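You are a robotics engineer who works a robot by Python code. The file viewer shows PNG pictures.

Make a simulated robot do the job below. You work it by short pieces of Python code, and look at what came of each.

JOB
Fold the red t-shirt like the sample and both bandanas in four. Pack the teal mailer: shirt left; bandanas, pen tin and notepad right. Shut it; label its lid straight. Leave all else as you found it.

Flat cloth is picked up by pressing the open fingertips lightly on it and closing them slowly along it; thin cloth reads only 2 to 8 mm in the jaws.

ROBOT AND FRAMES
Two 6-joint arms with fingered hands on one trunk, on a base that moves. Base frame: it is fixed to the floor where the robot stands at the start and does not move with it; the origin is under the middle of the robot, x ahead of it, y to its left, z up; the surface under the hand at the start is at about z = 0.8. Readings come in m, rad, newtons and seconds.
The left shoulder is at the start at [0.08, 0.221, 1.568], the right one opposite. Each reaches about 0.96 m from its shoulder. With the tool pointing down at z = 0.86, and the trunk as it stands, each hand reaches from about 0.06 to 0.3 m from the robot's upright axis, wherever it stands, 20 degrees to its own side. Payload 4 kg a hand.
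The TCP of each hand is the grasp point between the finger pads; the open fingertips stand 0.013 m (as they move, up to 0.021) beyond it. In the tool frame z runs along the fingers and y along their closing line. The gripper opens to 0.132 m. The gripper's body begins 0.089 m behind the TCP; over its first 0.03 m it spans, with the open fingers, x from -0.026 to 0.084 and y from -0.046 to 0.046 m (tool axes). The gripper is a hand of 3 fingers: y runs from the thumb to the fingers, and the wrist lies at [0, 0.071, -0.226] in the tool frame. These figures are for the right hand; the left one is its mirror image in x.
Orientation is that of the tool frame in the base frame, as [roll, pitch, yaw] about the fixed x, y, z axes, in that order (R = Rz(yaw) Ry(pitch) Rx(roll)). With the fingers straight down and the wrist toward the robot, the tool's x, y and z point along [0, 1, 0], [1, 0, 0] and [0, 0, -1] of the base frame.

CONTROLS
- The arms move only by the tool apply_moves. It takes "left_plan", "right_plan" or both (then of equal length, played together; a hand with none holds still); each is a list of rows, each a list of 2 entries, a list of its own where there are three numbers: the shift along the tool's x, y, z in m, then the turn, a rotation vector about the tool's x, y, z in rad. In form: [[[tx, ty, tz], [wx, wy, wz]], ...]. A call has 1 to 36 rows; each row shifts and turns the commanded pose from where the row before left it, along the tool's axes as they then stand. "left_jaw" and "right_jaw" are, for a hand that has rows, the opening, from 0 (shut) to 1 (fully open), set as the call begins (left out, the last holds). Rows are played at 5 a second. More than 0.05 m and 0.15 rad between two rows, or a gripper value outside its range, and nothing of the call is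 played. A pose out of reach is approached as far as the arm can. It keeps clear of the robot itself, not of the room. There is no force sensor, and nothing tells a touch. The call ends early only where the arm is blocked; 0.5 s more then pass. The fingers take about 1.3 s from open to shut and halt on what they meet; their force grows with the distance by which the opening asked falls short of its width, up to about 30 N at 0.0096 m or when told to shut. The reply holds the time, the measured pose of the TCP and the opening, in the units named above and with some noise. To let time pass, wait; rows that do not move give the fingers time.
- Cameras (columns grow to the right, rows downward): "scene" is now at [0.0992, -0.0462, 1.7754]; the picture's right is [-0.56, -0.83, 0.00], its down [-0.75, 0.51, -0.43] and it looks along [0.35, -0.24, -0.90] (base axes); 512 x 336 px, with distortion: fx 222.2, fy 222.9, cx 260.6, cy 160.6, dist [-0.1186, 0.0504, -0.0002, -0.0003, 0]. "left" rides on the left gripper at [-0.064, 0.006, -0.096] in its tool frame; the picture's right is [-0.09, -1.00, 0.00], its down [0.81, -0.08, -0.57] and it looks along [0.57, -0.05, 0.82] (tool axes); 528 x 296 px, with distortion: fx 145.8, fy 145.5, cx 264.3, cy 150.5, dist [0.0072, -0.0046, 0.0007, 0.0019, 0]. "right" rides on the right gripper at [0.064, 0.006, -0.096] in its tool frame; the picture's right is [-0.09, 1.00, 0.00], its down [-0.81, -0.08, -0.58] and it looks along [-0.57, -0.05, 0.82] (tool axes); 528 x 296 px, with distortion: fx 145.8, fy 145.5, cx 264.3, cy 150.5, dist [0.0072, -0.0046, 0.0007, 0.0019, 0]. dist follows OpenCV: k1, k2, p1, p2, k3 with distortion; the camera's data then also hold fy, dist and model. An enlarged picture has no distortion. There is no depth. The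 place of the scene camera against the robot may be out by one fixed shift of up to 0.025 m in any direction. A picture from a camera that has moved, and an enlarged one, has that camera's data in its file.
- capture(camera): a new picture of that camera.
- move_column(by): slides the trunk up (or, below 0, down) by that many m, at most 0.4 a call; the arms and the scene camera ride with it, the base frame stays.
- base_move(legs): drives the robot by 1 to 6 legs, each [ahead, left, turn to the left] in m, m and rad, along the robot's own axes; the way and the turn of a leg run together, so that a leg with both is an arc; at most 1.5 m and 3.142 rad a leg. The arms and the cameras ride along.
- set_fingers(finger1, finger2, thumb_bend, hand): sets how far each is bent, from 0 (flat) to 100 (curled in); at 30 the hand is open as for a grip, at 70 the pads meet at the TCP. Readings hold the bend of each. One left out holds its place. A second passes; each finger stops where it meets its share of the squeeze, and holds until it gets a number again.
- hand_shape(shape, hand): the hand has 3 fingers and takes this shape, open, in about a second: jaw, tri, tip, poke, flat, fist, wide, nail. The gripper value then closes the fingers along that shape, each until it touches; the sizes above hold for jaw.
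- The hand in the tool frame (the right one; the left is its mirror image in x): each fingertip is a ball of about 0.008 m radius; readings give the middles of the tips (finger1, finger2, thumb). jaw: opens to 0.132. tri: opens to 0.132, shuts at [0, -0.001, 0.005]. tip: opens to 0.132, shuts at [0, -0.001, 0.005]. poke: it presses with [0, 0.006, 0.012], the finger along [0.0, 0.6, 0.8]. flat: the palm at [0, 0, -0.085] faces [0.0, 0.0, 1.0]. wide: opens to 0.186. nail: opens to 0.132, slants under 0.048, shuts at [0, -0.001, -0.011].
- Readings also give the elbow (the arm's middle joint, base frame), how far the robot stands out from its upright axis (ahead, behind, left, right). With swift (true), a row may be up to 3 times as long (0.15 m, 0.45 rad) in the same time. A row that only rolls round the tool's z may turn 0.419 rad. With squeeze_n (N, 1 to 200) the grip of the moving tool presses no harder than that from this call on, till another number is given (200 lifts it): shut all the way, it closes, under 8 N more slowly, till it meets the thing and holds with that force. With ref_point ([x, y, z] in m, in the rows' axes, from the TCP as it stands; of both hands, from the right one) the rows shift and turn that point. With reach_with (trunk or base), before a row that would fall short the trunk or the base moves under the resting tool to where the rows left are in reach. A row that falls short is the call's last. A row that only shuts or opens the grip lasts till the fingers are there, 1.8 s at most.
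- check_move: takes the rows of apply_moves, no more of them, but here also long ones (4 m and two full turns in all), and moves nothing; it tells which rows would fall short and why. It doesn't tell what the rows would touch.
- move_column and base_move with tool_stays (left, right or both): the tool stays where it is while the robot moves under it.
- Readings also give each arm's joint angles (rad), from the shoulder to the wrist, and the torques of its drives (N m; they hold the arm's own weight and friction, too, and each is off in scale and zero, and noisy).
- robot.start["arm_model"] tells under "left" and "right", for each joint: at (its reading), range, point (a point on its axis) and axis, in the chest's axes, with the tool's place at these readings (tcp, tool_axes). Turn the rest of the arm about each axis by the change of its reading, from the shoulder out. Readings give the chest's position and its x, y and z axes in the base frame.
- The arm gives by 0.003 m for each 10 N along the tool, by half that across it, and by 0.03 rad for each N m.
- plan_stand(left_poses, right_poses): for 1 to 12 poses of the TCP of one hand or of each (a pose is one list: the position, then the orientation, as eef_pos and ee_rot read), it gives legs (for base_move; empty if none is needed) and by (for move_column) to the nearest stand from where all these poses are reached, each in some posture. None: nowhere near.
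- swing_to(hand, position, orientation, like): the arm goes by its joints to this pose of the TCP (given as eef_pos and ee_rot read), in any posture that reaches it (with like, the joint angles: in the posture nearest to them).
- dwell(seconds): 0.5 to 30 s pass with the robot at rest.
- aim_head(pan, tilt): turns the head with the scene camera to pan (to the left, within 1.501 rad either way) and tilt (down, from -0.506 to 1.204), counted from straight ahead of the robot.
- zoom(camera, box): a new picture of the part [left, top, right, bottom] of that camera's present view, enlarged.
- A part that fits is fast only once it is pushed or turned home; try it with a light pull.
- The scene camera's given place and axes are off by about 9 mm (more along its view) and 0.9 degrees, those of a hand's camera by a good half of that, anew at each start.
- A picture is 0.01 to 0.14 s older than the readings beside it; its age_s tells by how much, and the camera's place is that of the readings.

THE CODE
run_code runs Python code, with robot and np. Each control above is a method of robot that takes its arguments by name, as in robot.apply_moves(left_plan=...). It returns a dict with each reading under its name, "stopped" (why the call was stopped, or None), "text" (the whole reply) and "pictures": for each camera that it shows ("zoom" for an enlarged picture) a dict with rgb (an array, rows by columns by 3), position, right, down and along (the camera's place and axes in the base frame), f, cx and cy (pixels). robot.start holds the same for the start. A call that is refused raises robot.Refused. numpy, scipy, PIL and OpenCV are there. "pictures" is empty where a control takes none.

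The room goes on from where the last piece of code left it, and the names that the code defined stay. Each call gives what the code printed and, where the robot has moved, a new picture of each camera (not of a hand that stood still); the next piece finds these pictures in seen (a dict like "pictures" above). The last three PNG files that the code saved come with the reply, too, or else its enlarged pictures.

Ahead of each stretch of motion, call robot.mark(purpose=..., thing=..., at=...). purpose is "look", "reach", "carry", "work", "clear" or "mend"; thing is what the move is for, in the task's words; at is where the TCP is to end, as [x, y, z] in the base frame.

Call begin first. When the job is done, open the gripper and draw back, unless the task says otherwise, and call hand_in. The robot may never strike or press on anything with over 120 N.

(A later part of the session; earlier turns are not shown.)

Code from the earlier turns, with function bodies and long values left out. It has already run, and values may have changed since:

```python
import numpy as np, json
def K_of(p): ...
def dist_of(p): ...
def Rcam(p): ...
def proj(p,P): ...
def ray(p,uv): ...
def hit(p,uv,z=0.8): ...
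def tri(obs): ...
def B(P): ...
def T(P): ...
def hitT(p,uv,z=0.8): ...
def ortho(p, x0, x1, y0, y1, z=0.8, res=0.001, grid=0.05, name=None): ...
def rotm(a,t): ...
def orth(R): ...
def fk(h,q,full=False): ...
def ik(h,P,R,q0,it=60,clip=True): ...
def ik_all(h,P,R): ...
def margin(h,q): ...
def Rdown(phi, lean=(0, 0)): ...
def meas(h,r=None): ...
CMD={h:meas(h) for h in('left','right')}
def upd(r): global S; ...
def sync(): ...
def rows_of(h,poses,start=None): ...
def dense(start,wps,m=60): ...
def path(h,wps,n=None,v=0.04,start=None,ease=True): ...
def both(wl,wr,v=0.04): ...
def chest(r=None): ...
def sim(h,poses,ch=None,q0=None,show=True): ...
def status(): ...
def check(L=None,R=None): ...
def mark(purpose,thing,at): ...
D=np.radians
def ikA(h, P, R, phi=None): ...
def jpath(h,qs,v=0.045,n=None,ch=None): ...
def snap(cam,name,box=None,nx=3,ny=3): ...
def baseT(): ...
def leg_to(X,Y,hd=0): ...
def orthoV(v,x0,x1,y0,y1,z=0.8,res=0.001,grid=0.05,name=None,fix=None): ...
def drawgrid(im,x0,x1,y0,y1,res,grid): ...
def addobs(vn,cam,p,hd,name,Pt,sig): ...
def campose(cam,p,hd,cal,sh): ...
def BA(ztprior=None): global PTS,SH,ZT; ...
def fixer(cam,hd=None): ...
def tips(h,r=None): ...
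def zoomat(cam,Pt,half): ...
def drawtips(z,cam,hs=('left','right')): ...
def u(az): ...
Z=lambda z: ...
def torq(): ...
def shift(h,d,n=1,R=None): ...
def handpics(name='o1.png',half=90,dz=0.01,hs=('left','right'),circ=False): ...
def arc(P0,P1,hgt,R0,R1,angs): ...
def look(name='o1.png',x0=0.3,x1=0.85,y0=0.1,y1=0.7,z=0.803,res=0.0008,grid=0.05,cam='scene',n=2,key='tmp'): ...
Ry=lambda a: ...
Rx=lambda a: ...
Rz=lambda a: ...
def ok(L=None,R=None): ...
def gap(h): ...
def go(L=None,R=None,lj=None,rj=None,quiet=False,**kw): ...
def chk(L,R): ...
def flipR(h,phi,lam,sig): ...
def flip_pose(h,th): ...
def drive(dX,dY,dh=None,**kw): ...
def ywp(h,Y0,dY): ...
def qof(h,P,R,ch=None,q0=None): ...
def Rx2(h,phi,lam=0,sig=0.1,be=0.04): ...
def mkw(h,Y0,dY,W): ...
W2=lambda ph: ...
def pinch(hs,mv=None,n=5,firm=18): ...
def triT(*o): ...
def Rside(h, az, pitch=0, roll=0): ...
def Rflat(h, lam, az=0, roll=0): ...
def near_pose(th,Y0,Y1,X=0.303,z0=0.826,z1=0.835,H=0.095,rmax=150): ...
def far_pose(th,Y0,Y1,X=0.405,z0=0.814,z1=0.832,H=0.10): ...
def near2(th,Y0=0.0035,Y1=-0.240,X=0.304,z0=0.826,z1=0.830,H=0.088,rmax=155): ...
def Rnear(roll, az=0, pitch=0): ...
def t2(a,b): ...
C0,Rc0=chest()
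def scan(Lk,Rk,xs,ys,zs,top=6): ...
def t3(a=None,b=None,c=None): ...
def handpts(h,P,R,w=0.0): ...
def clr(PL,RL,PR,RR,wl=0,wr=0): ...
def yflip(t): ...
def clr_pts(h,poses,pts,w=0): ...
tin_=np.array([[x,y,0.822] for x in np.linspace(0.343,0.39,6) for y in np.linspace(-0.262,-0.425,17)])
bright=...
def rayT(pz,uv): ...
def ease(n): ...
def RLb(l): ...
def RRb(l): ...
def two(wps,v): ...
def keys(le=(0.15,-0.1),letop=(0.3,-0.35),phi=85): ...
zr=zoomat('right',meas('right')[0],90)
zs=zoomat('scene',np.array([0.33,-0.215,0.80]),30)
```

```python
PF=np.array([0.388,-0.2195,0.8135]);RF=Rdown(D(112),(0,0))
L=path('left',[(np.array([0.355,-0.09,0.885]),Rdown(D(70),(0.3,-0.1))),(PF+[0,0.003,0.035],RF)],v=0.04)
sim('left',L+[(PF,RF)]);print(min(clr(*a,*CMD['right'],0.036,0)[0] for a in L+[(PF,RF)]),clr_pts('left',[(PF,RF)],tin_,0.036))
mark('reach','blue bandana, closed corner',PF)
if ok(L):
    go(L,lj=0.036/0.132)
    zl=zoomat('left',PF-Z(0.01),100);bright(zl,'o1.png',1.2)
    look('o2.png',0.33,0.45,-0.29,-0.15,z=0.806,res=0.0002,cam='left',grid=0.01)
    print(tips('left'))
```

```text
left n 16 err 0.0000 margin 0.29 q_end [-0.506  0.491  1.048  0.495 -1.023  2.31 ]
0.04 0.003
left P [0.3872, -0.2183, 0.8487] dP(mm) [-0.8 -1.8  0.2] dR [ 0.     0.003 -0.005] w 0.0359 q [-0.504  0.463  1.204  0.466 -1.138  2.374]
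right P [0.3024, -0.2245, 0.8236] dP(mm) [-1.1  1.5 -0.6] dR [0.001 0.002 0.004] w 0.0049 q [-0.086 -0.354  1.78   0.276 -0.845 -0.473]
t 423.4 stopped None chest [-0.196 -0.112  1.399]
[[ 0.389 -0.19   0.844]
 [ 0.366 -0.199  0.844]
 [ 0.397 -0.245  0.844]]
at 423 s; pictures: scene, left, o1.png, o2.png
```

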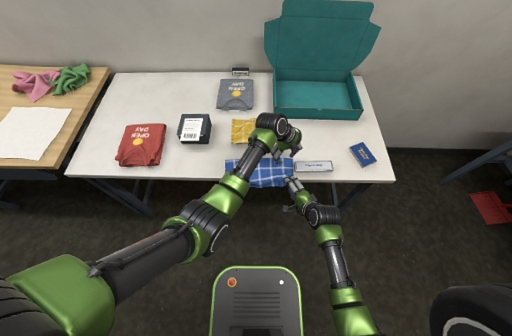

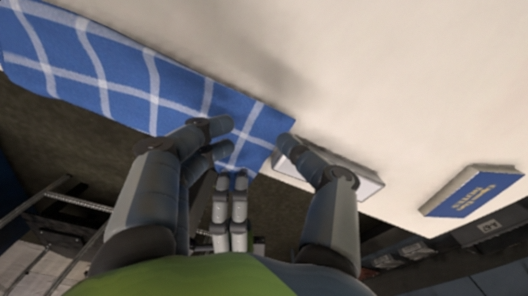

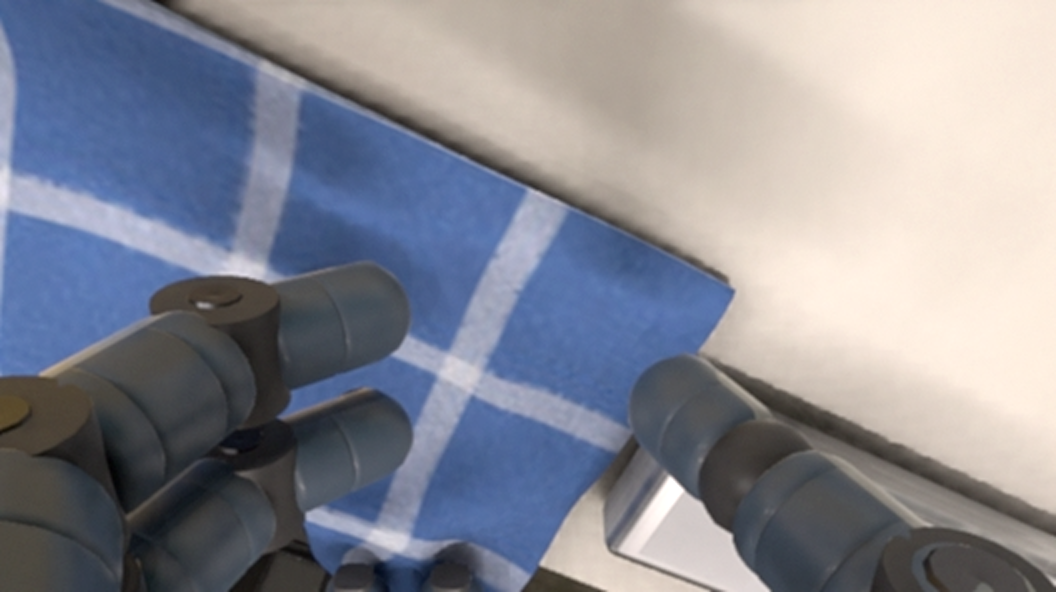

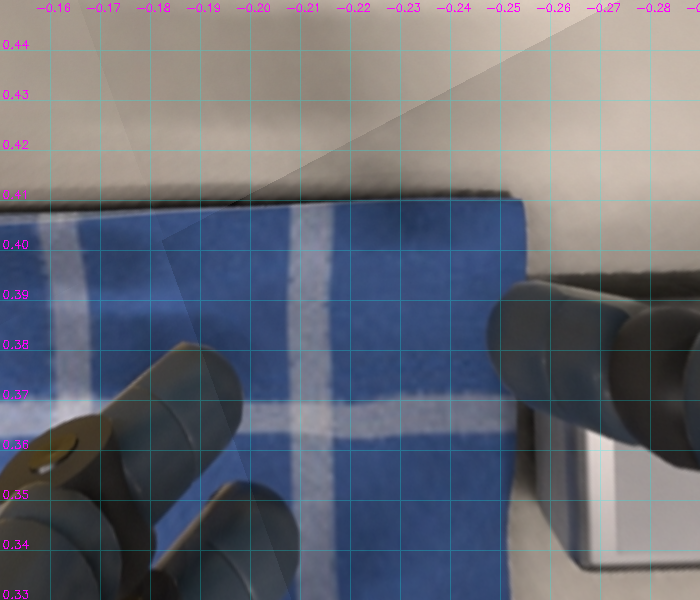

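```python
PF=np.array([0.392,-0.2165,0.8130])
go(path('left',[(PF,RF)],v=0.012),quiet=True);print(tips('left'))
pinch(['left'],n=6,firm=22)
print(gap('right'))
zl=zoomat('left',PF-Z(0.005),100);bright(zl,'o1.png',1.3)
```

```text
[[ 0.393 -0.19   0.809]
 [ 0.37  -0.199  0.809]
 [ 0.401 -0.245  0.809]]
slow [array([16.1, 14.6])]
firm [array([13.1, 13.3])]
[14.  11.2]
at 427 s; pictures: scene, left, o1.png
```

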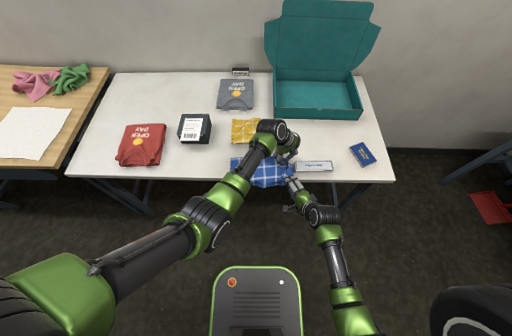

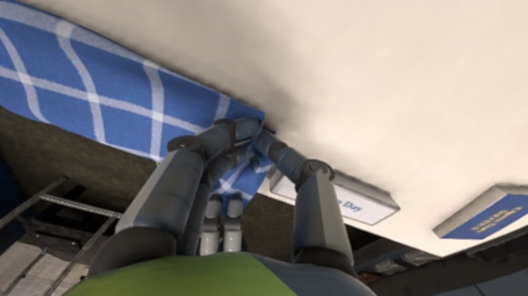

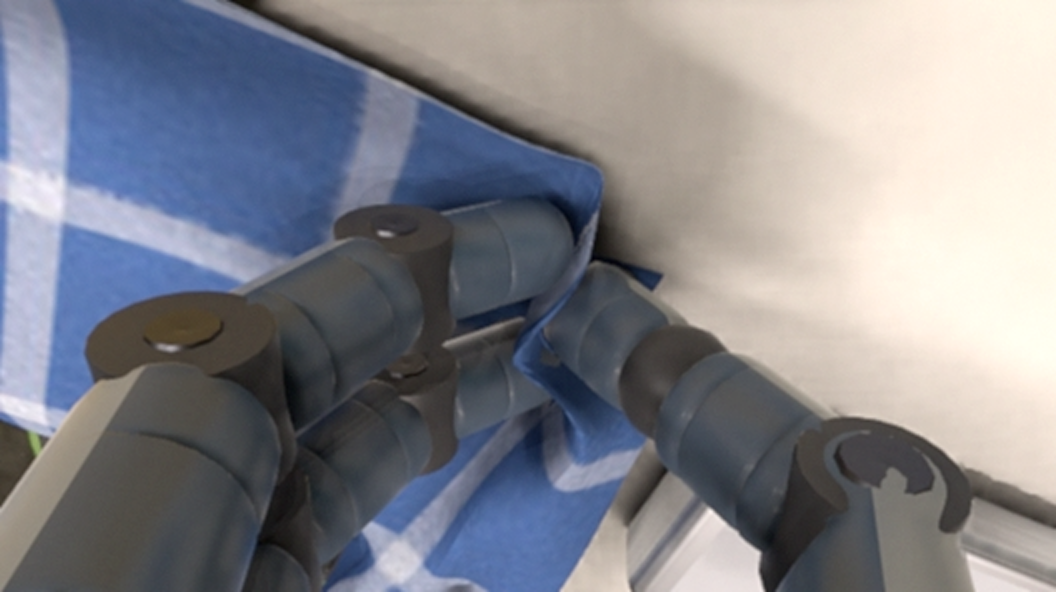

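```python
def nf(wps,v):
    # x of near grip, y, z of near grip, lam, far hand's phi and lean
    wl=[(np.array([x+0.09,y+0.004,z-0.013]),Rdown(D(ph),le)) for x,y,z,l,ph,le in wps]
    wr=[(np.array([x,y,z]),Rflat('right',l,25,0)) for x,y,z,l,ph,le in wps]
    return both(wl,wr,v=v)
L,R=nf([(0.325,-0.215,0.88,76,110,(0.05,-0.05)),(0.345,-0.195,0.98,76,105,(0.15,-0.15)),(0.35,-0.195,1.085,76,100,(0.25,-0.25))],0.018)
sim('left',L);sim('right',R);print(min(clr(*a,*b)[0] for a,b in zip(L,R)))
mark('work','blue bandana, second fold',R[-1][0])
if ok(L,R):
    go(L,R);upd(robot.dwell(seconds=0.8));print(gap('left'),gap('right'))
    zs=zoomat('scene',np.array([0.39,-0.18,0.95]),55);bright(zs,'o1.png',1.2)
```

```text
left n 17 err 0.0000 margin 0.56 q_end [-0.35   0.542  1.64   0.722 -1.445  2.208]
right n 17 err 0.0000 margin 0.22 q_end [-0.172 -0.096  2.346  0.154 -1.639 -0.203]
0.044
left P [0.439, -0.193, 1.0726] dP(mm) [-1.  -2.   0.6] dR [ 0.003  0.005 -0.003] w 0.0004 q [-0.358  0.539  1.658  0.717 -1.454  2.224]
right P [0.3512, -0.193, 1.0833] dP(mm) [ 1.2  2.  -1.7] dR [0.001 0.002 0.004] w 0.0049 q [-0.178 -0.106  2.356  0.152 -1.635 -0.201]
t 431.0 stopped None chest [-0.196 -0.111  1.398]
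[13.1 13.3] [14.  11.2]
at 432 s; pictures: scene, right, left, o1.png
```

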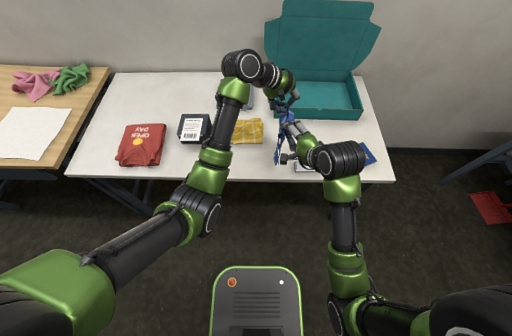

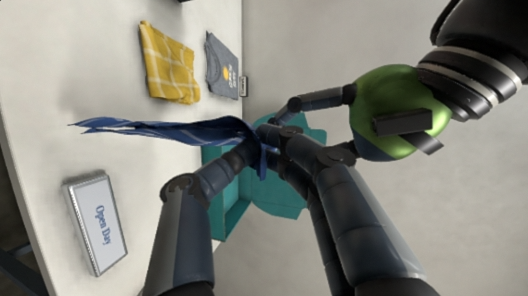

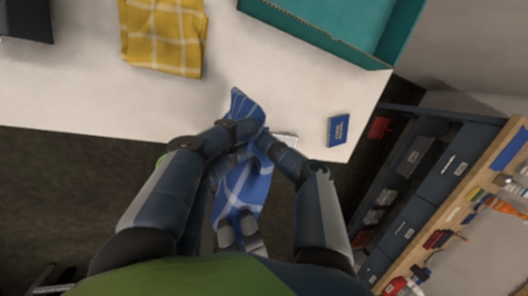

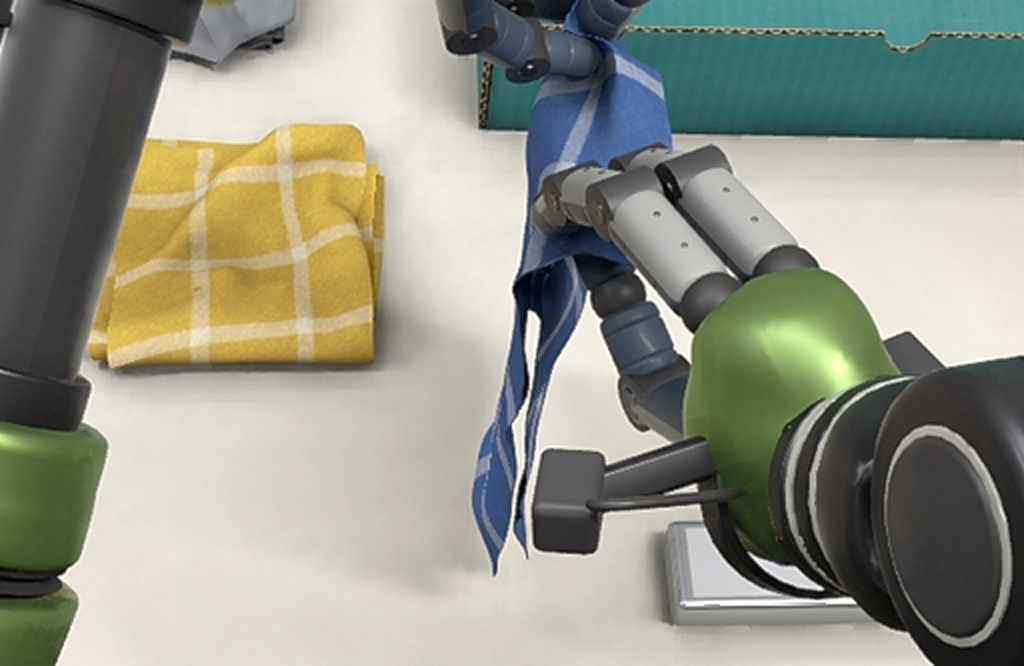

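```python
zr=robot.zoom(camera='right',box=[50,95,170,160])['pictures']['zoom'];bright(zr,'o1.png',1.2)
zl=robot.zoom(camera='left',box=[200,70,310,140])['pictures']['zoom'];bright(zl,'o2.png',1.2)
cr=robot.capture(camera='right')['pictures']['right'];cl=robot.capture(camera='left')['pictures']['left']
triT(('scene',zs,(495/2,575/2)),('right',cr,(66.5,125)));triT(('scene',zs,(527/2,557/2)),('right',cr,(80,132)))
o_,d_=rayT(fixer('left')(cl),(233,88));print([(o_+d_*(z-o_[2])/d_[2]).round(3) for z in(0.83,0.85,1.05)])
```

```text
[ 0.357 -0.182  0.821] [array([-0., -0.]), array([-0.,  0.])]
[ 0.366 -0.194  0.823] [array([-2.7, -1. ]), array([-0.6,  1.8])]
[array([ 0.478, -0.197,  0.83 ]), array([ 0.478, -0.195,  0.85 ]), array([ 0.478, -0.173,  1.05 ])]
at 433 s; pictures: o1.png, o2.png
```

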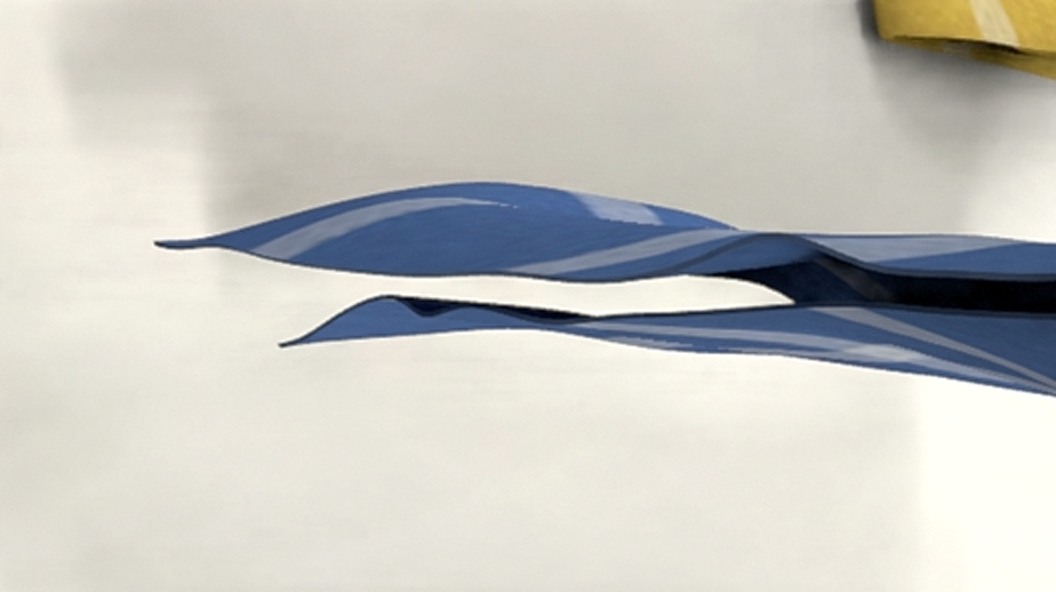

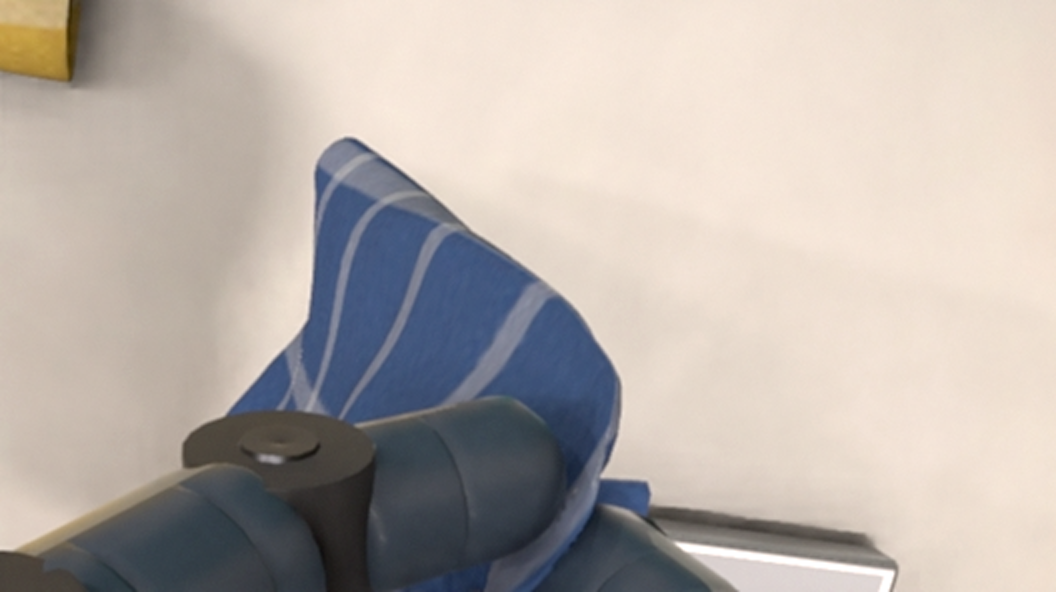

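```python
mark('carry','blue bandana',[0.46,-0.375,1.085])
drive(0.11,-0.175);status()
x0,y0,_=CMD['right'][0]
def nf(wps,v,dz=-0.02):
    wl=[(np.array([x+0.09,y+0.004,z+dz]),Rdown(D(ph),le)) for x,y,z,l,ph,le in wps]
    wr=[(np.array([x,y,z]),Rflat('right',l,25,0)) for x,y,z,l,ph,le in wps]
    return both(wl,wr,v=v)
upd(robot.dwell(seconds=1.0))
L,R=nf([(0.462,y0+0.032,1.058,73,100,(0.22,-0.22)),(0.462,y0+0.158,0.938,58,100,(0.1,-0.1))],0.014)
sim('left',L);sim('right',R);print(y0,min(clr(*a,*b)[0] for a,b in zip(L,R)))
mark('work','blue bandana, second fold',R[-1][0])
if ok(L,R):
    go(L,R)
    look('o1.png',0.40,0.64,-0.42,-0.10,z=0.803,res=0.0004)
    zr=zoomat('right',np.array([0.5,-0.26,0.82]),130);bright(zr,'o2.png',1.2)
```

```text
base [-0.092 -0.283 -0.002] None
left P [0.5455, -0.3708, 1.0729] dP(mm) [-0.8 -1.6  0.8] dR [0. 0. 0.] w 0.0004 q [-0.358  0.539  1.658  0.717 -1.454  2.224]
right P [0.4563, -0.3715, 1.0826] dP(mm) [ 1.1  2.1 -1.7] dR [0. 0. 0.] w 0.0048 q [-0.178 -0.106  2.356  0.152 -1.634 -0.201]
t 435.1 stopped None chest [-0.089 -0.286  1.398]
left n 18 err 0.0000 margin 0.50 q_end [-0.105  0.436  1.41   0.752 -1.509  1.907]
right n 18 err 0.0000 margin 0.22 q_end [-0.591  0.087  1.851 -0.046 -1.627  0.144]
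-0.3735767604748941 0.043
left P [0.5508, -0.2135, 0.9195] dP(mm) [-1.2 -2.   1.5] dR [ 0.003 -0.001 -0.001] w 0.0004 q [-0.106  0.428  1.44   0.749 -1.522  1.918]
right P [0.4628, -0.2116, 0.9364] dP(mm) [ 0.8  4.  -1.6] dR [ 0.001 -0.001 -0.001] w 0.0048 q [-0.606  0.091  1.852 -0.052 -1.63   0.157]
t 440.5 stopped None chest [-0.088 -0.285  1.399]
at 441 s; pictures: scene, right, left, o1.png, o2.png
```

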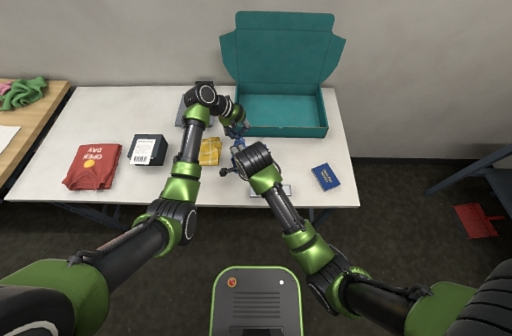

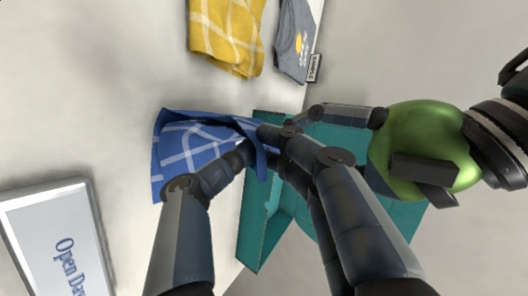

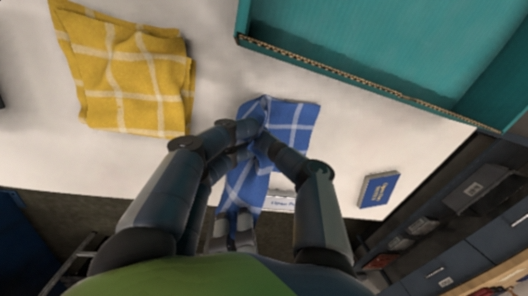

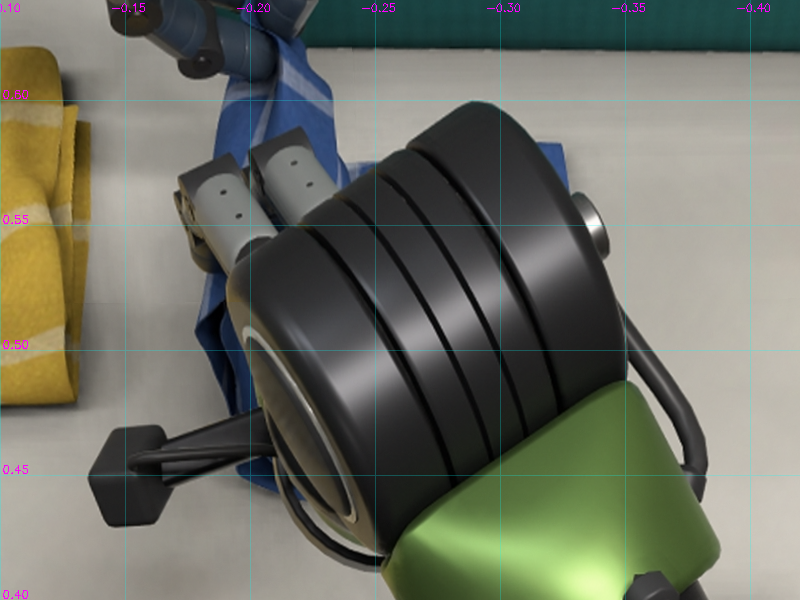

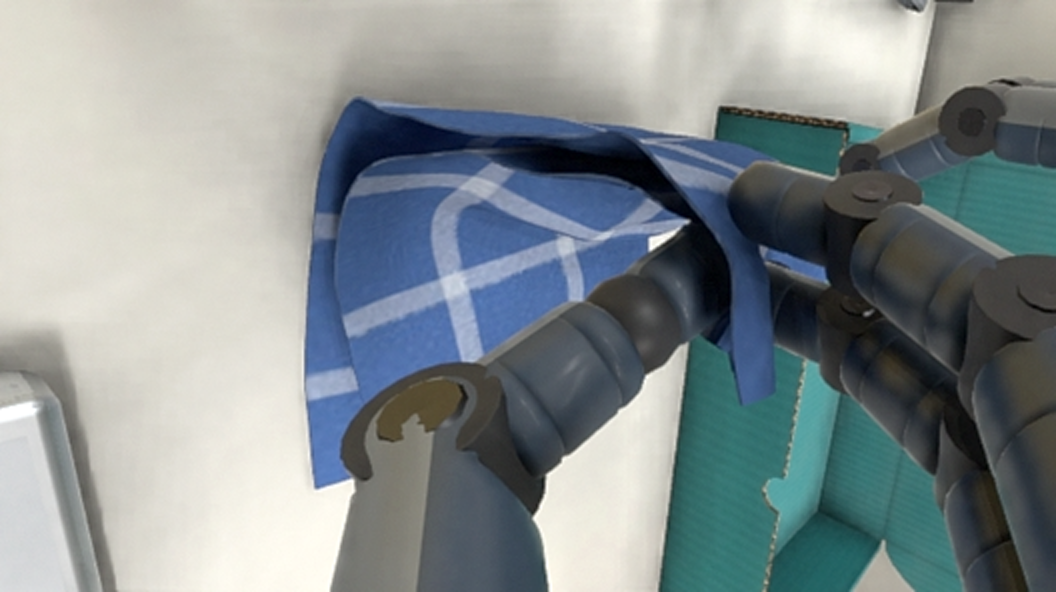

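```python
def onz(cam,z_,uv,z):
    o_,d_=rayT(fixer(cam)(z_),uv);return o_+d_*(z-o_[2])/d_[2]
cl=robot.capture(camera='left')['pictures']['left']
print(onz('right',zr,(315/2,488/2),0.801),onz('right',zr,(307/2,385/2),0.801),onz('right',zr,(315/2,225/2),0.801),onz('right',zr,(345/2,325/2),0.805),onz('right',zr,(355/2,100/2),0.803))
print(onz('left',cl,(320.5,104),0.806))
look('o1.png',0.42,0.62,-0.36,-0.14,z=0.804,res=0.0004,cam='left',grid=0.02)
```

```text
[ 0.438 -0.315  0.801] [ 0.437 -0.28   0.801] [ 0.441 -0.232  0.801] [ 0.446 -0.262  0.805] [ 0.452 -0.196  0.803]
[ 0.585 -0.32   0.806]
at 441 s; pictures: o1.png
```

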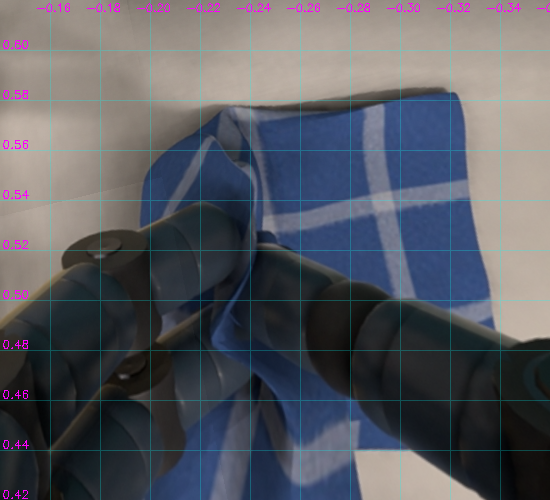

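```python
wl=[(np.array([0.553,-0.215,0.895]),Rdown(D(100),(0.08,-0.08))),(np.array([0.555,-0.252,0.858]),Rdown(D(102),(0.04,-0.04))),(np.array([0.556,-0.277,0.825]),Rdown(D(104),(0,0)))]
wr=[(np.array([0.462,-0.228,0.912]),Rflat('right',52,25,0)),(np.array([0.463,-0.272,0.868]),Rflat('right',44,25,0)),(np.array([0.464,-0.301,0.830]),Rflat('right',38,25,0))]
L,R=both(wl,wr,v=0.013)
sim('left',L);sim('right',R);print(min(clr(*a,*b,0.02,0.02)[0] for a,b in zip(L,R)),clr_pts('right',R,tin_,0.02),max(np.linalg.norm(a[0]-b[0]) for a,b in zip(L,R)))
mark('work','blue bandana, second fold',R[-1][0])
if ok(L,R):
    go(L,R)
    zr=zoomat('right',np.array([0.48,-0.28,0.81]),130);bright(zr,'o1.png',1.2)
    zl=zoomat('left',np.array([0.55,-0.28,0.81]),130);bright(zl,'o2.png',1.2)
    look('o3.png',0.40,0.64,-0.42,-0.10,z=0.806,res=0.0004)
```

```text
left n 14 err 0.0000 margin 0.50 q_end [-0.257  0.555  0.98   0.639 -1.228  1.948]
right n 14 err 0.0000 margin 0.24 q_end [-0.398  0.146  1.586  0.    -1.766 -0.04 ]
0.037 0.013 0.09521029356114823
left P [0.5539, -0.2792, 0.825] dP(mm) [-2.1 -2.2  0. ] dR [-0.003  0.003 -0.002] w 0.0004 q [-0.26   0.534  1.023  0.639 -1.243  1.962]
right P [0.4671, -0.2978, 0.8293] dP(mm) [ 3.1  3.2 -0.7] dR [ 0.002 -0.005  0.004] w 0.0043 q [-0.41   0.145  1.587 -0.003 -1.759 -0.03 ]
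t 443.9 stopped None chest [-0.087 -0.286  1.399]
at 444 s; pictures: scene, right, left, o1.png, o2.png, o3.png
```

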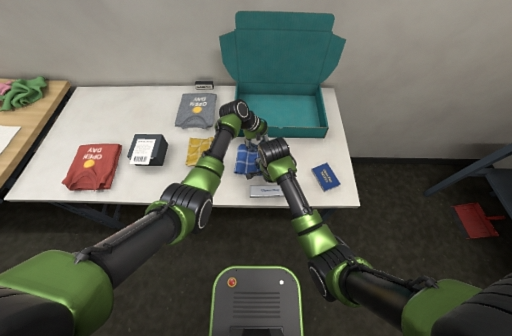

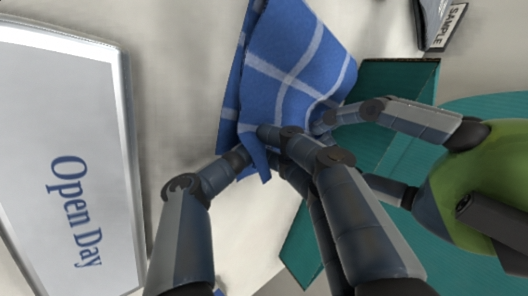

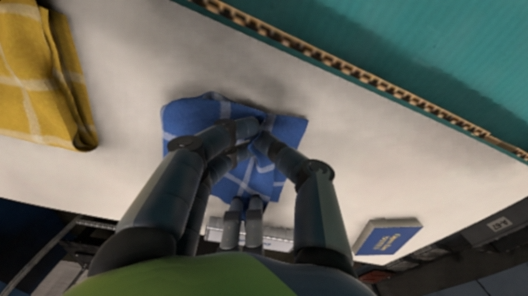

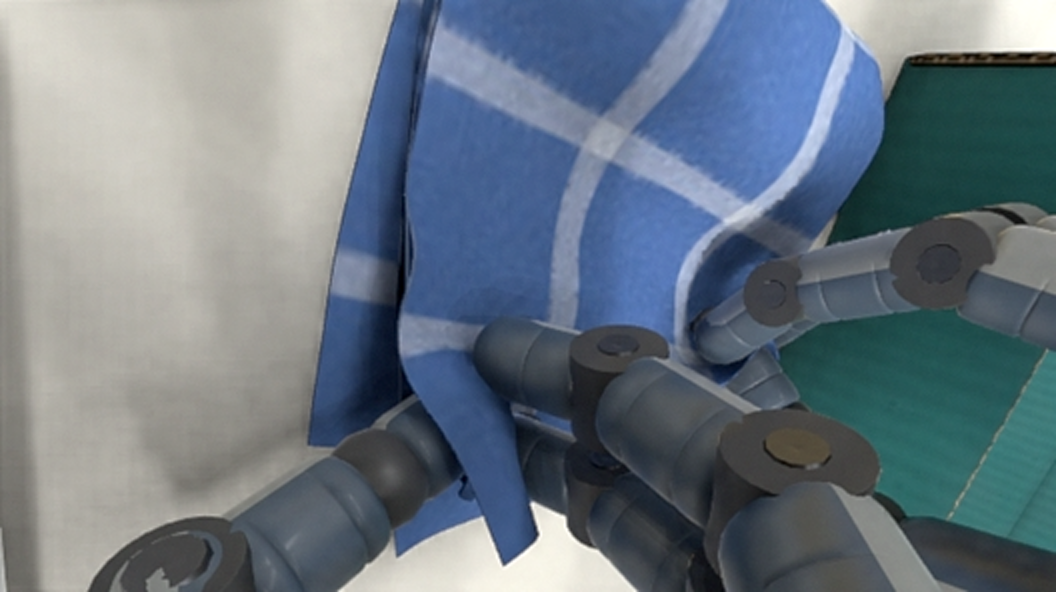

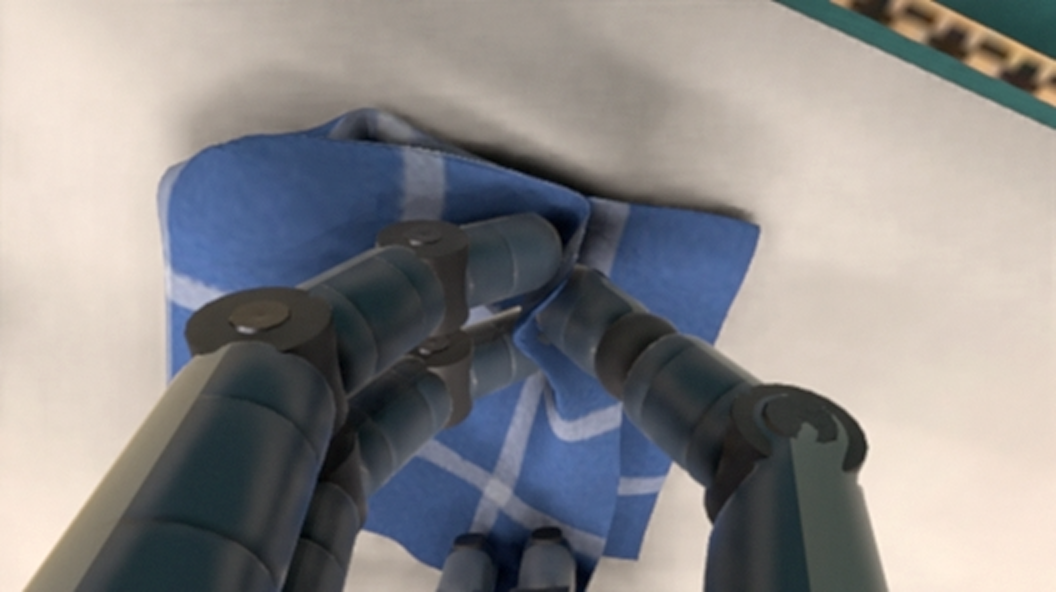

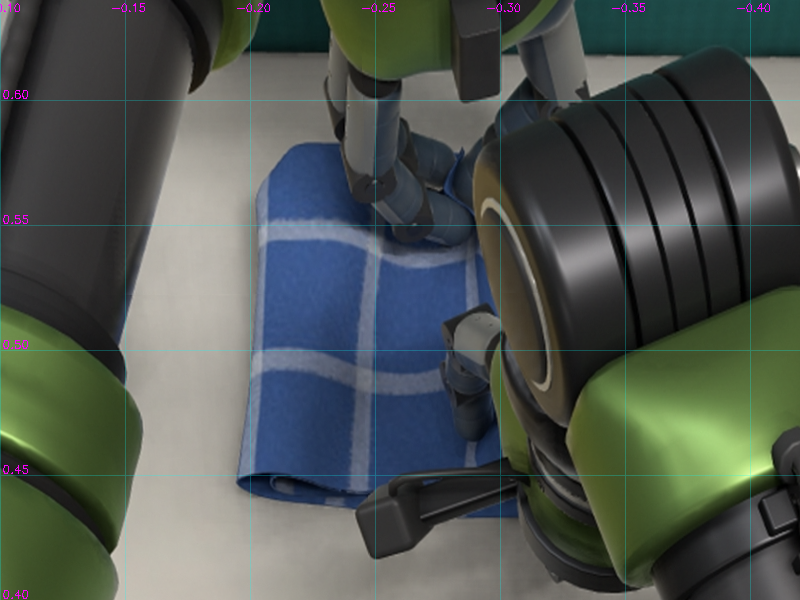

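```python
mark('clear','blue bandana',CMD['right'][0]+[-0.01,-0.05,0.07])
go(shift('left',[0.002,0,-0.001],2),shift('right',[-0.002,-0.002,0.001],2),quiet=True)
go(shift('left',[0,-0.005,0],2),shift('right',[0,-0.002,0.001],2),lj=0.022/0.132,rj=0.022/0.132,quiet=True)
PL,RL=CMD['left'];PRr,RR=CMD['right']
L,R=both([(PL+[0.006,-0.034,0.001],RL),(PL+[0.008,-0.046,0.025],RL),(PL+[0.004,-0.03,0.085],RL)],[(PRr+[-0.01,-0.03,0.003],RR),(PRr+[-0.016,-0.055,0.03],Rflat('right',42,25,5)),(PRr+[-0.02,-0.12,0.085],Rflat('right',52,25,20))],v=0.018)
sim('left',L);sim('right',R);print(min(clr(*a,*b,0.022,0.022)[0] for a,b in zip(L,R)),clr_pts('right',R,tin_,0.022))
if ok(L,R):go(L,R)
look('o1.png',0.40,0.64,-0.42,-0.10,z=0.806,res=0.0004)
zr=zoomat('right',np.array([0.5,-0.27,0.81]),70);bright(zr,'o2.png',1.2)
```

```text
left n 12 err 0.0000 margin 0.63 q_end [-0.312  0.595  1.159  0.589 -1.376  2.124]
right n 12 err 0.0000 margin 0.20 q_end [-0.002 -0.081  2.016  0.311 -1.8   -0.098]
0.046 0.008
left P [0.5613, -0.3155, 0.9101] dP(mm) [-0.7 -3.5  1.1] dR [ 0.001 -0.001  0.   ] w 0.0221 q [-0.314  0.586  1.183  0.588 -1.384  2.133]
right P [0.444, -0.4224, 0.9148] dP(mm) [ 2.   2.6 -2.2] dR [0.001 0.003 0.006] w 0.0217 q [-0.01  -0.086  2.019  0.311 -1.796 -0.096]
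t 448.7 stopped None chest [-0.089 -0.287  1.399]
at 449 s; pictures: scene, right, left, o1.png, o2.png
```

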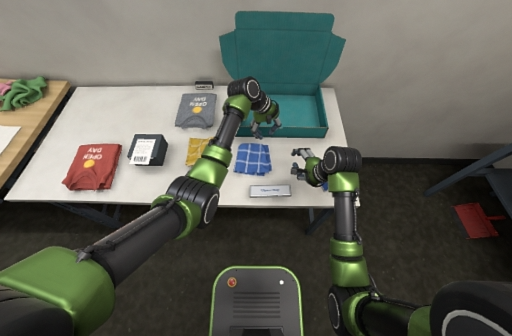

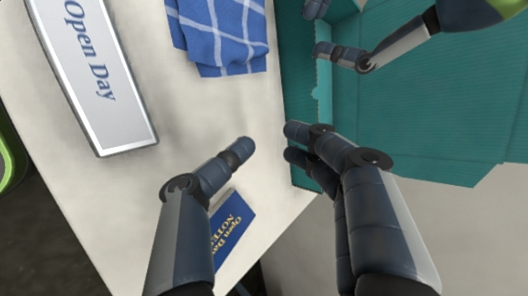

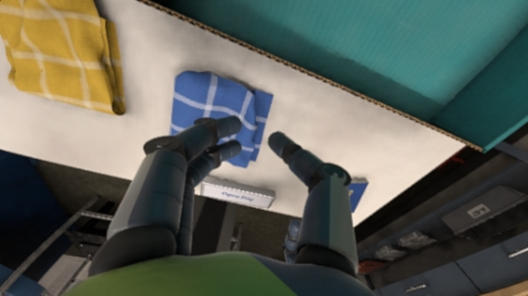

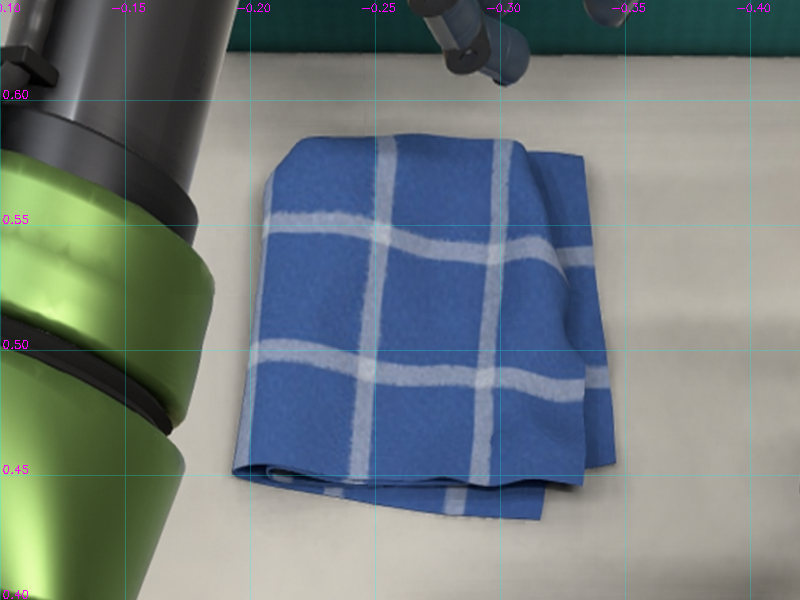

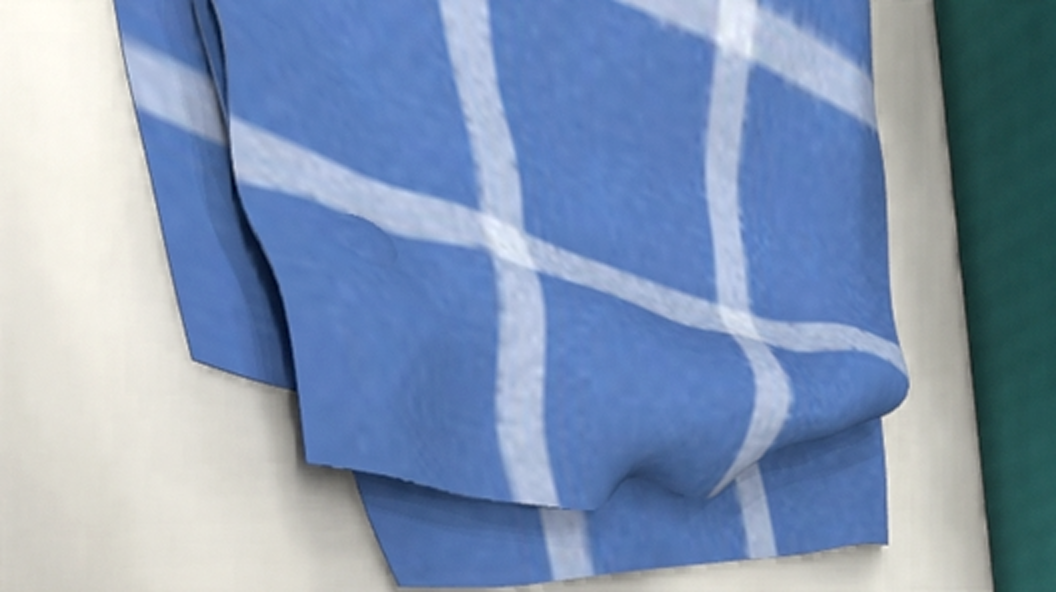

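```python
M1=robot.zoom(camera='scene',box=[205,0,365,150])['pictures']['zoom']
M2=robot.zoom(camera='scene',box=[280,70,350,145])['pictures']['zoom']
M3=robot.capture(camera='right')['pictures']['right']
for z,n in((M1,'o1.png'),(M2,'o2.png')):bright(z,n,1.25)
M4=robot.zoom(camera='right',box=[270,0,528,200])['pictures']['zoom'];bright(M4,'o3.png',1.4)
```

```text
at 449 s; pictures: o1.png, o2.png, o3.png
```

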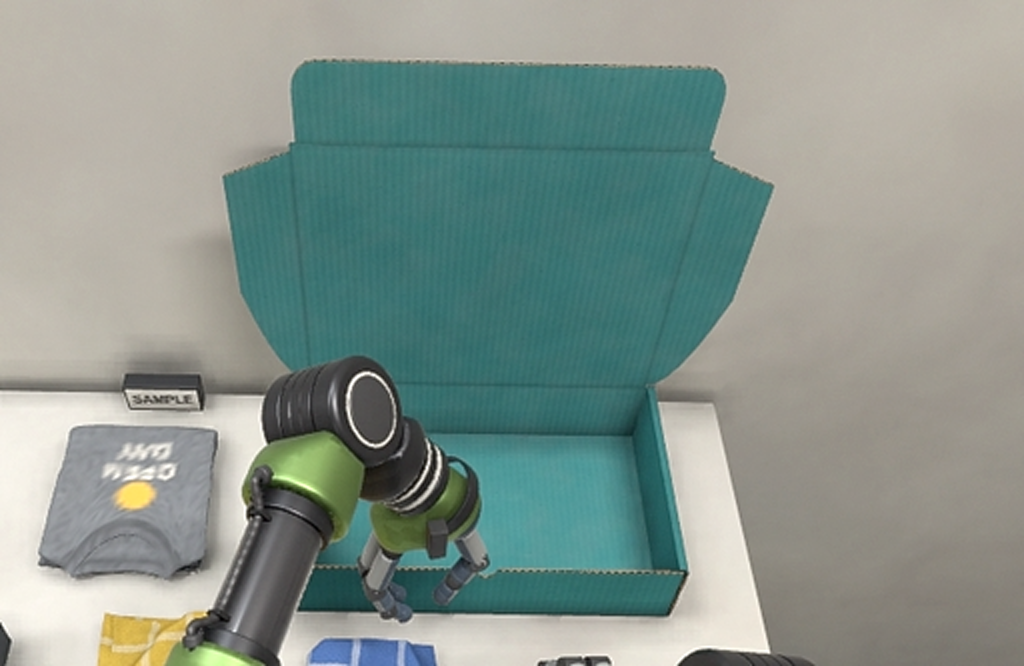

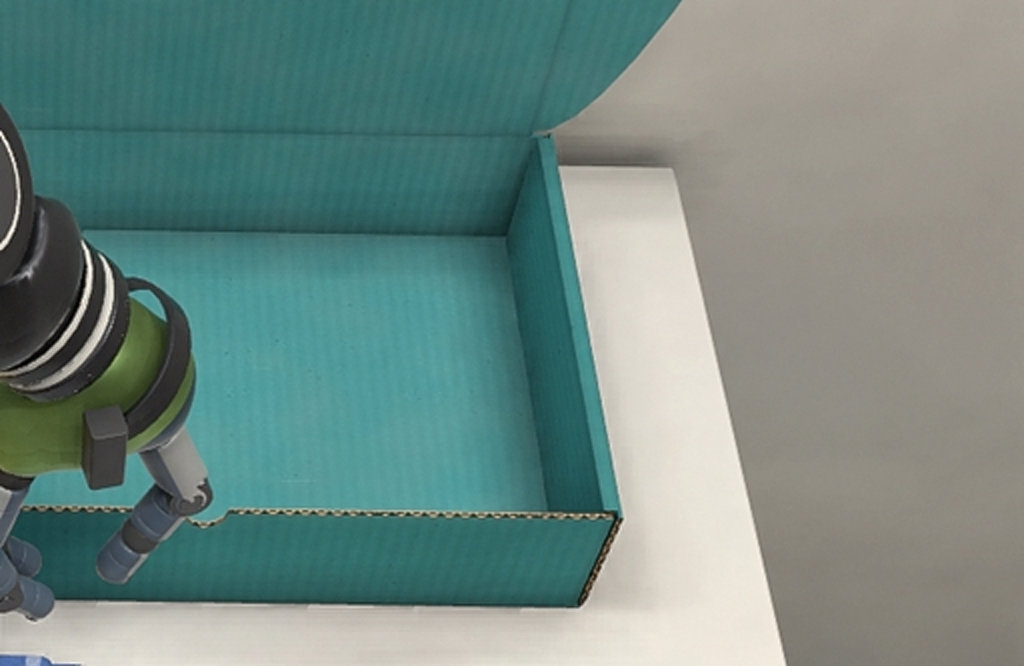

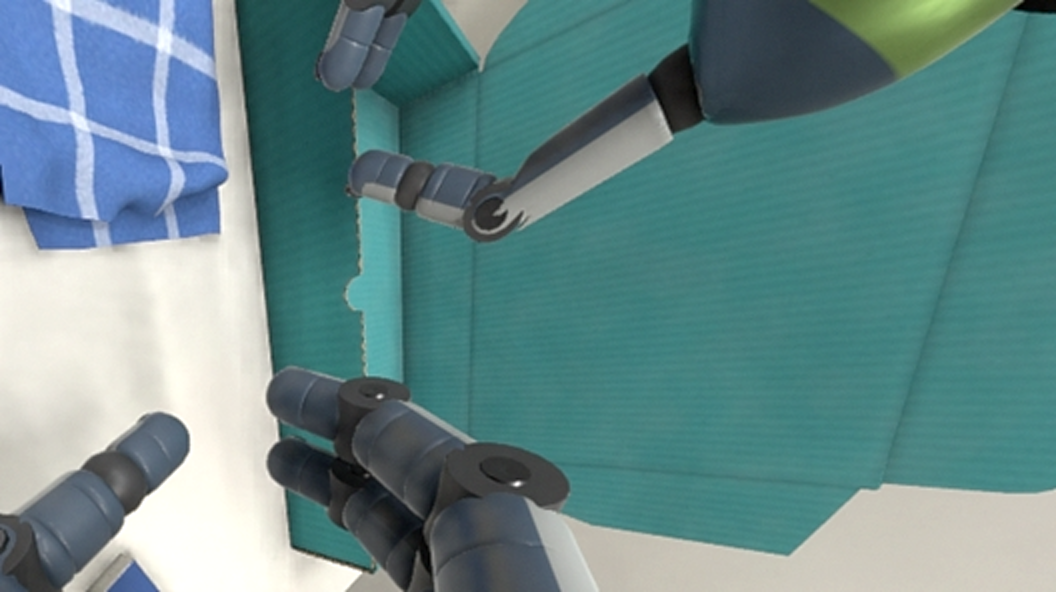

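```python
def tm(a,b):return triT(('scene',M1,(a[0]/2,a[1]/2)),('right',M4,(b[0]/2,b[1]/2)))
lidR=tm((711,151),(884,486));dustR=tm((773,185),(790,554));fr_top=tm((688,571),(373,571));fr_bot=tm((668,615),(293,546));notch=tm((487,577),(346,294))
for nm,uv,z in(('hingeR',(535,133),0.866),('floor backR',(507,236),0.803),('wallR back out',(553,138),0.866),('wallR back in',(538,138),0.866),('front topR',(621,517),0.866),('wallR front in',(603,512),0.866),('front botR',(580,606),0.799),('floor R',(546,510),0.803),('table back R',(672,168),0.799)):
    print(nm,onz('scene',M2,(uv[0]/2,uv[1]/2),z).round(3))
```

```text
[ 0.882 -0.568  1.135] [array([-0.5, -0.1]), array([-0.1,  0.7])]
[ 0.884 -0.634  1.105] [array([-0.7, -0.2]), array([-0.2,  0.8])]
[ 0.625 -0.582  0.872] [array([-0.6, -0.5]), array([-0.4,  0.9])]
[ 0.623 -0.58   0.802] [array([-0.8, -0.7]), array([-0.6,  1.1])]
[ 0.616 -0.382  0.869] [array([-0.8,  0.2]), array([0.5, 1.2])]
hingeR [ 0.895 -0.579  0.866]
floor backR [ 0.882 -0.576  0.803]
wallR back out [ 0.892 -0.588  0.866]
wallR back in [ 0.891 -0.58   0.866]
front topR [ 0.627 -0.585  0.866]
wallR front in [ 0.63  -0.577  0.866]
front botR [ 0.622 -0.582  0.799]
floor R [ 0.681 -0.572  0.803]
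table back R [ 0.944 -0.684  0.799]
at 449 s; pictures: none, as the robot has not moved
```

```python
def side(x,y,z,phi=152,lx=0.0,sp=0.063,ly=0.0):
    return (np.array([x,y+sp,z]),Rdown(D(phi),(lx,-ly))),(np.array([x,y-sp,z]),Rdown(D(-phi),(lx,ly)))
q0l=np.array([-0.3,0.3,0,1.4,0.4,-1.0,2.7]);q0r=q0l.copy()
for bx,bz in((0.0,1.4),(0.05,1.4),(-0.05,1.4)):
    ch=(np.array([bx,0.39,bz]),Rc0)
    for x,z,lx in((0.555,0.93,0),(0.555,0.815,0),(0.50,1.09,0.3)):
        for phi in(145,152):
            a,b=side(x,0.39,z,phi,lx);print(bx,x,z,phi,qof('left',*a,ch,q0l).round(2),clr(*a,*b,0.06,0.06)[0])
for bx,bz in((0.07,1.4),(0.07,1.33)):
    ch=(np.array([bx,-0.3,bz]),Rc0)
    for x,z,lx in((0.60,1.09,0.3),(0.67,1.0,0.3),(0.835,0.835,0.3)):
        a,b=side(x,-0.3,z,148,lx);print(bx,bz,x,z,qof('left',*a,ch,q0l).round(2),qof('right',*b,ch,q0r).round(2))
```

```text
0.0 0.555 0.93 145 [-0.28  0.2   1.82  0.22 -1.36  2.83] 0.036
0.0 0.555 0.93 152 [-0.3   0.2   1.82  0.13 -1.34  2.96] 0.039
0.0 0.555 0.815 145 [-0.28  0.15  1.55  0.25 -1.04  2.75] 0.036
0.0 0.555 0.815 152 [-0.3   0.14  1.55  0.15 -1.02  2.91] 0.039
0.0 0.5 1.09 145 [-0.38  0.15  2.36  0.07 -1.56  2.88] 0.036
0.0 0.5 1.09 152 [-0.4   0.14  2.36 -0.02 -1.54  2.99] 0.039
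0.05 0.555 0.93 145 [-0.31  0.08  1.97  0.19 -1.38  2.87] 0.036
0.05 0.555 0.93 152 [-0.33  0.08  1.98  0.1  -1.37  3.  ] 0.039
0.05 0.555 0.815 145 [-0.31  0.02  1.7   0.22 -1.06  2.8 ] 0.036
0.05 0.555 0.815 152 [-0.33  0.02  1.71  0.12 -1.04  2.96] 0.039
0.05 0.5 1.09 145 [-0.44  0.05  2.5   0.02 -1.59  2.92] 0.036
0.05 0.5 1.09 152 [-0.47  0.04  2.5  -0.08 -1.57  3.03] 0.039
-0.05 0.555 0.93 145 [-0.25  0.33  1.64  0.24 -1.31  2.8 ] 0.036
-0.05 0.555 0.93 152 [-0.27  0.32  1.65  0.15 -1.29  2.93] 0.039
-0.05 0.555 0.815 145 [-0.25  0.29  1.36  0.27 -1.    2.71] 0.036
-0.05 0.555 0.815 152 [-0.27  0.28  1.37  0.17 -0.97  2.87] 0.039
-0.05 0.5 1.09 145 [-0.33  0.25  2.22  0.12 -1.51  2.84] 0.036
-0.05 0.5 1.09 152 [-0.35  0.24  2.22  0.02 -1.49  2.96] 0.039
0.07 1.4 0.6 1.09 [-0.36  0.2   2.28  0.06 -1.52  2.9 ] [-0.34  0.2   2.28  0.07 -1.52  2.9 ]
0.07 1.4 0.67 1.0 [-0.3   0.2   1.95  0.11 -1.2   2.83] [-0.29  0.2   1.96  0.12 -1.2   2.82]
0.07 1.4 0.835 0.835 [-0.21  0.6   0.84  0.36 -0.52  2.51] [-0.21  0.6   0.85  0.37 -0.53  2.5 ]
0.07 1.33 0.6 1.09 [-0.36  0.37  2.33  0.06 -1.74  2.92] [-0.34  0.37  2.33  0.07 -1.74  2.91]
0.07 1.33 0.67 1.0 [-0.3   0.31  2.04  0.11 -1.39  2.85] [-0.29  0.3   2.05  0.12 -1.39  2.85]
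0.07 1.33 0.835 0.835 [-0.21  0.57  1.1   0.26 -0.74  2.63] [-0.21  0.57  1.11  0.27 -0.74  2.62]
at 449 s; pictures: none, as the robot has not moved
```

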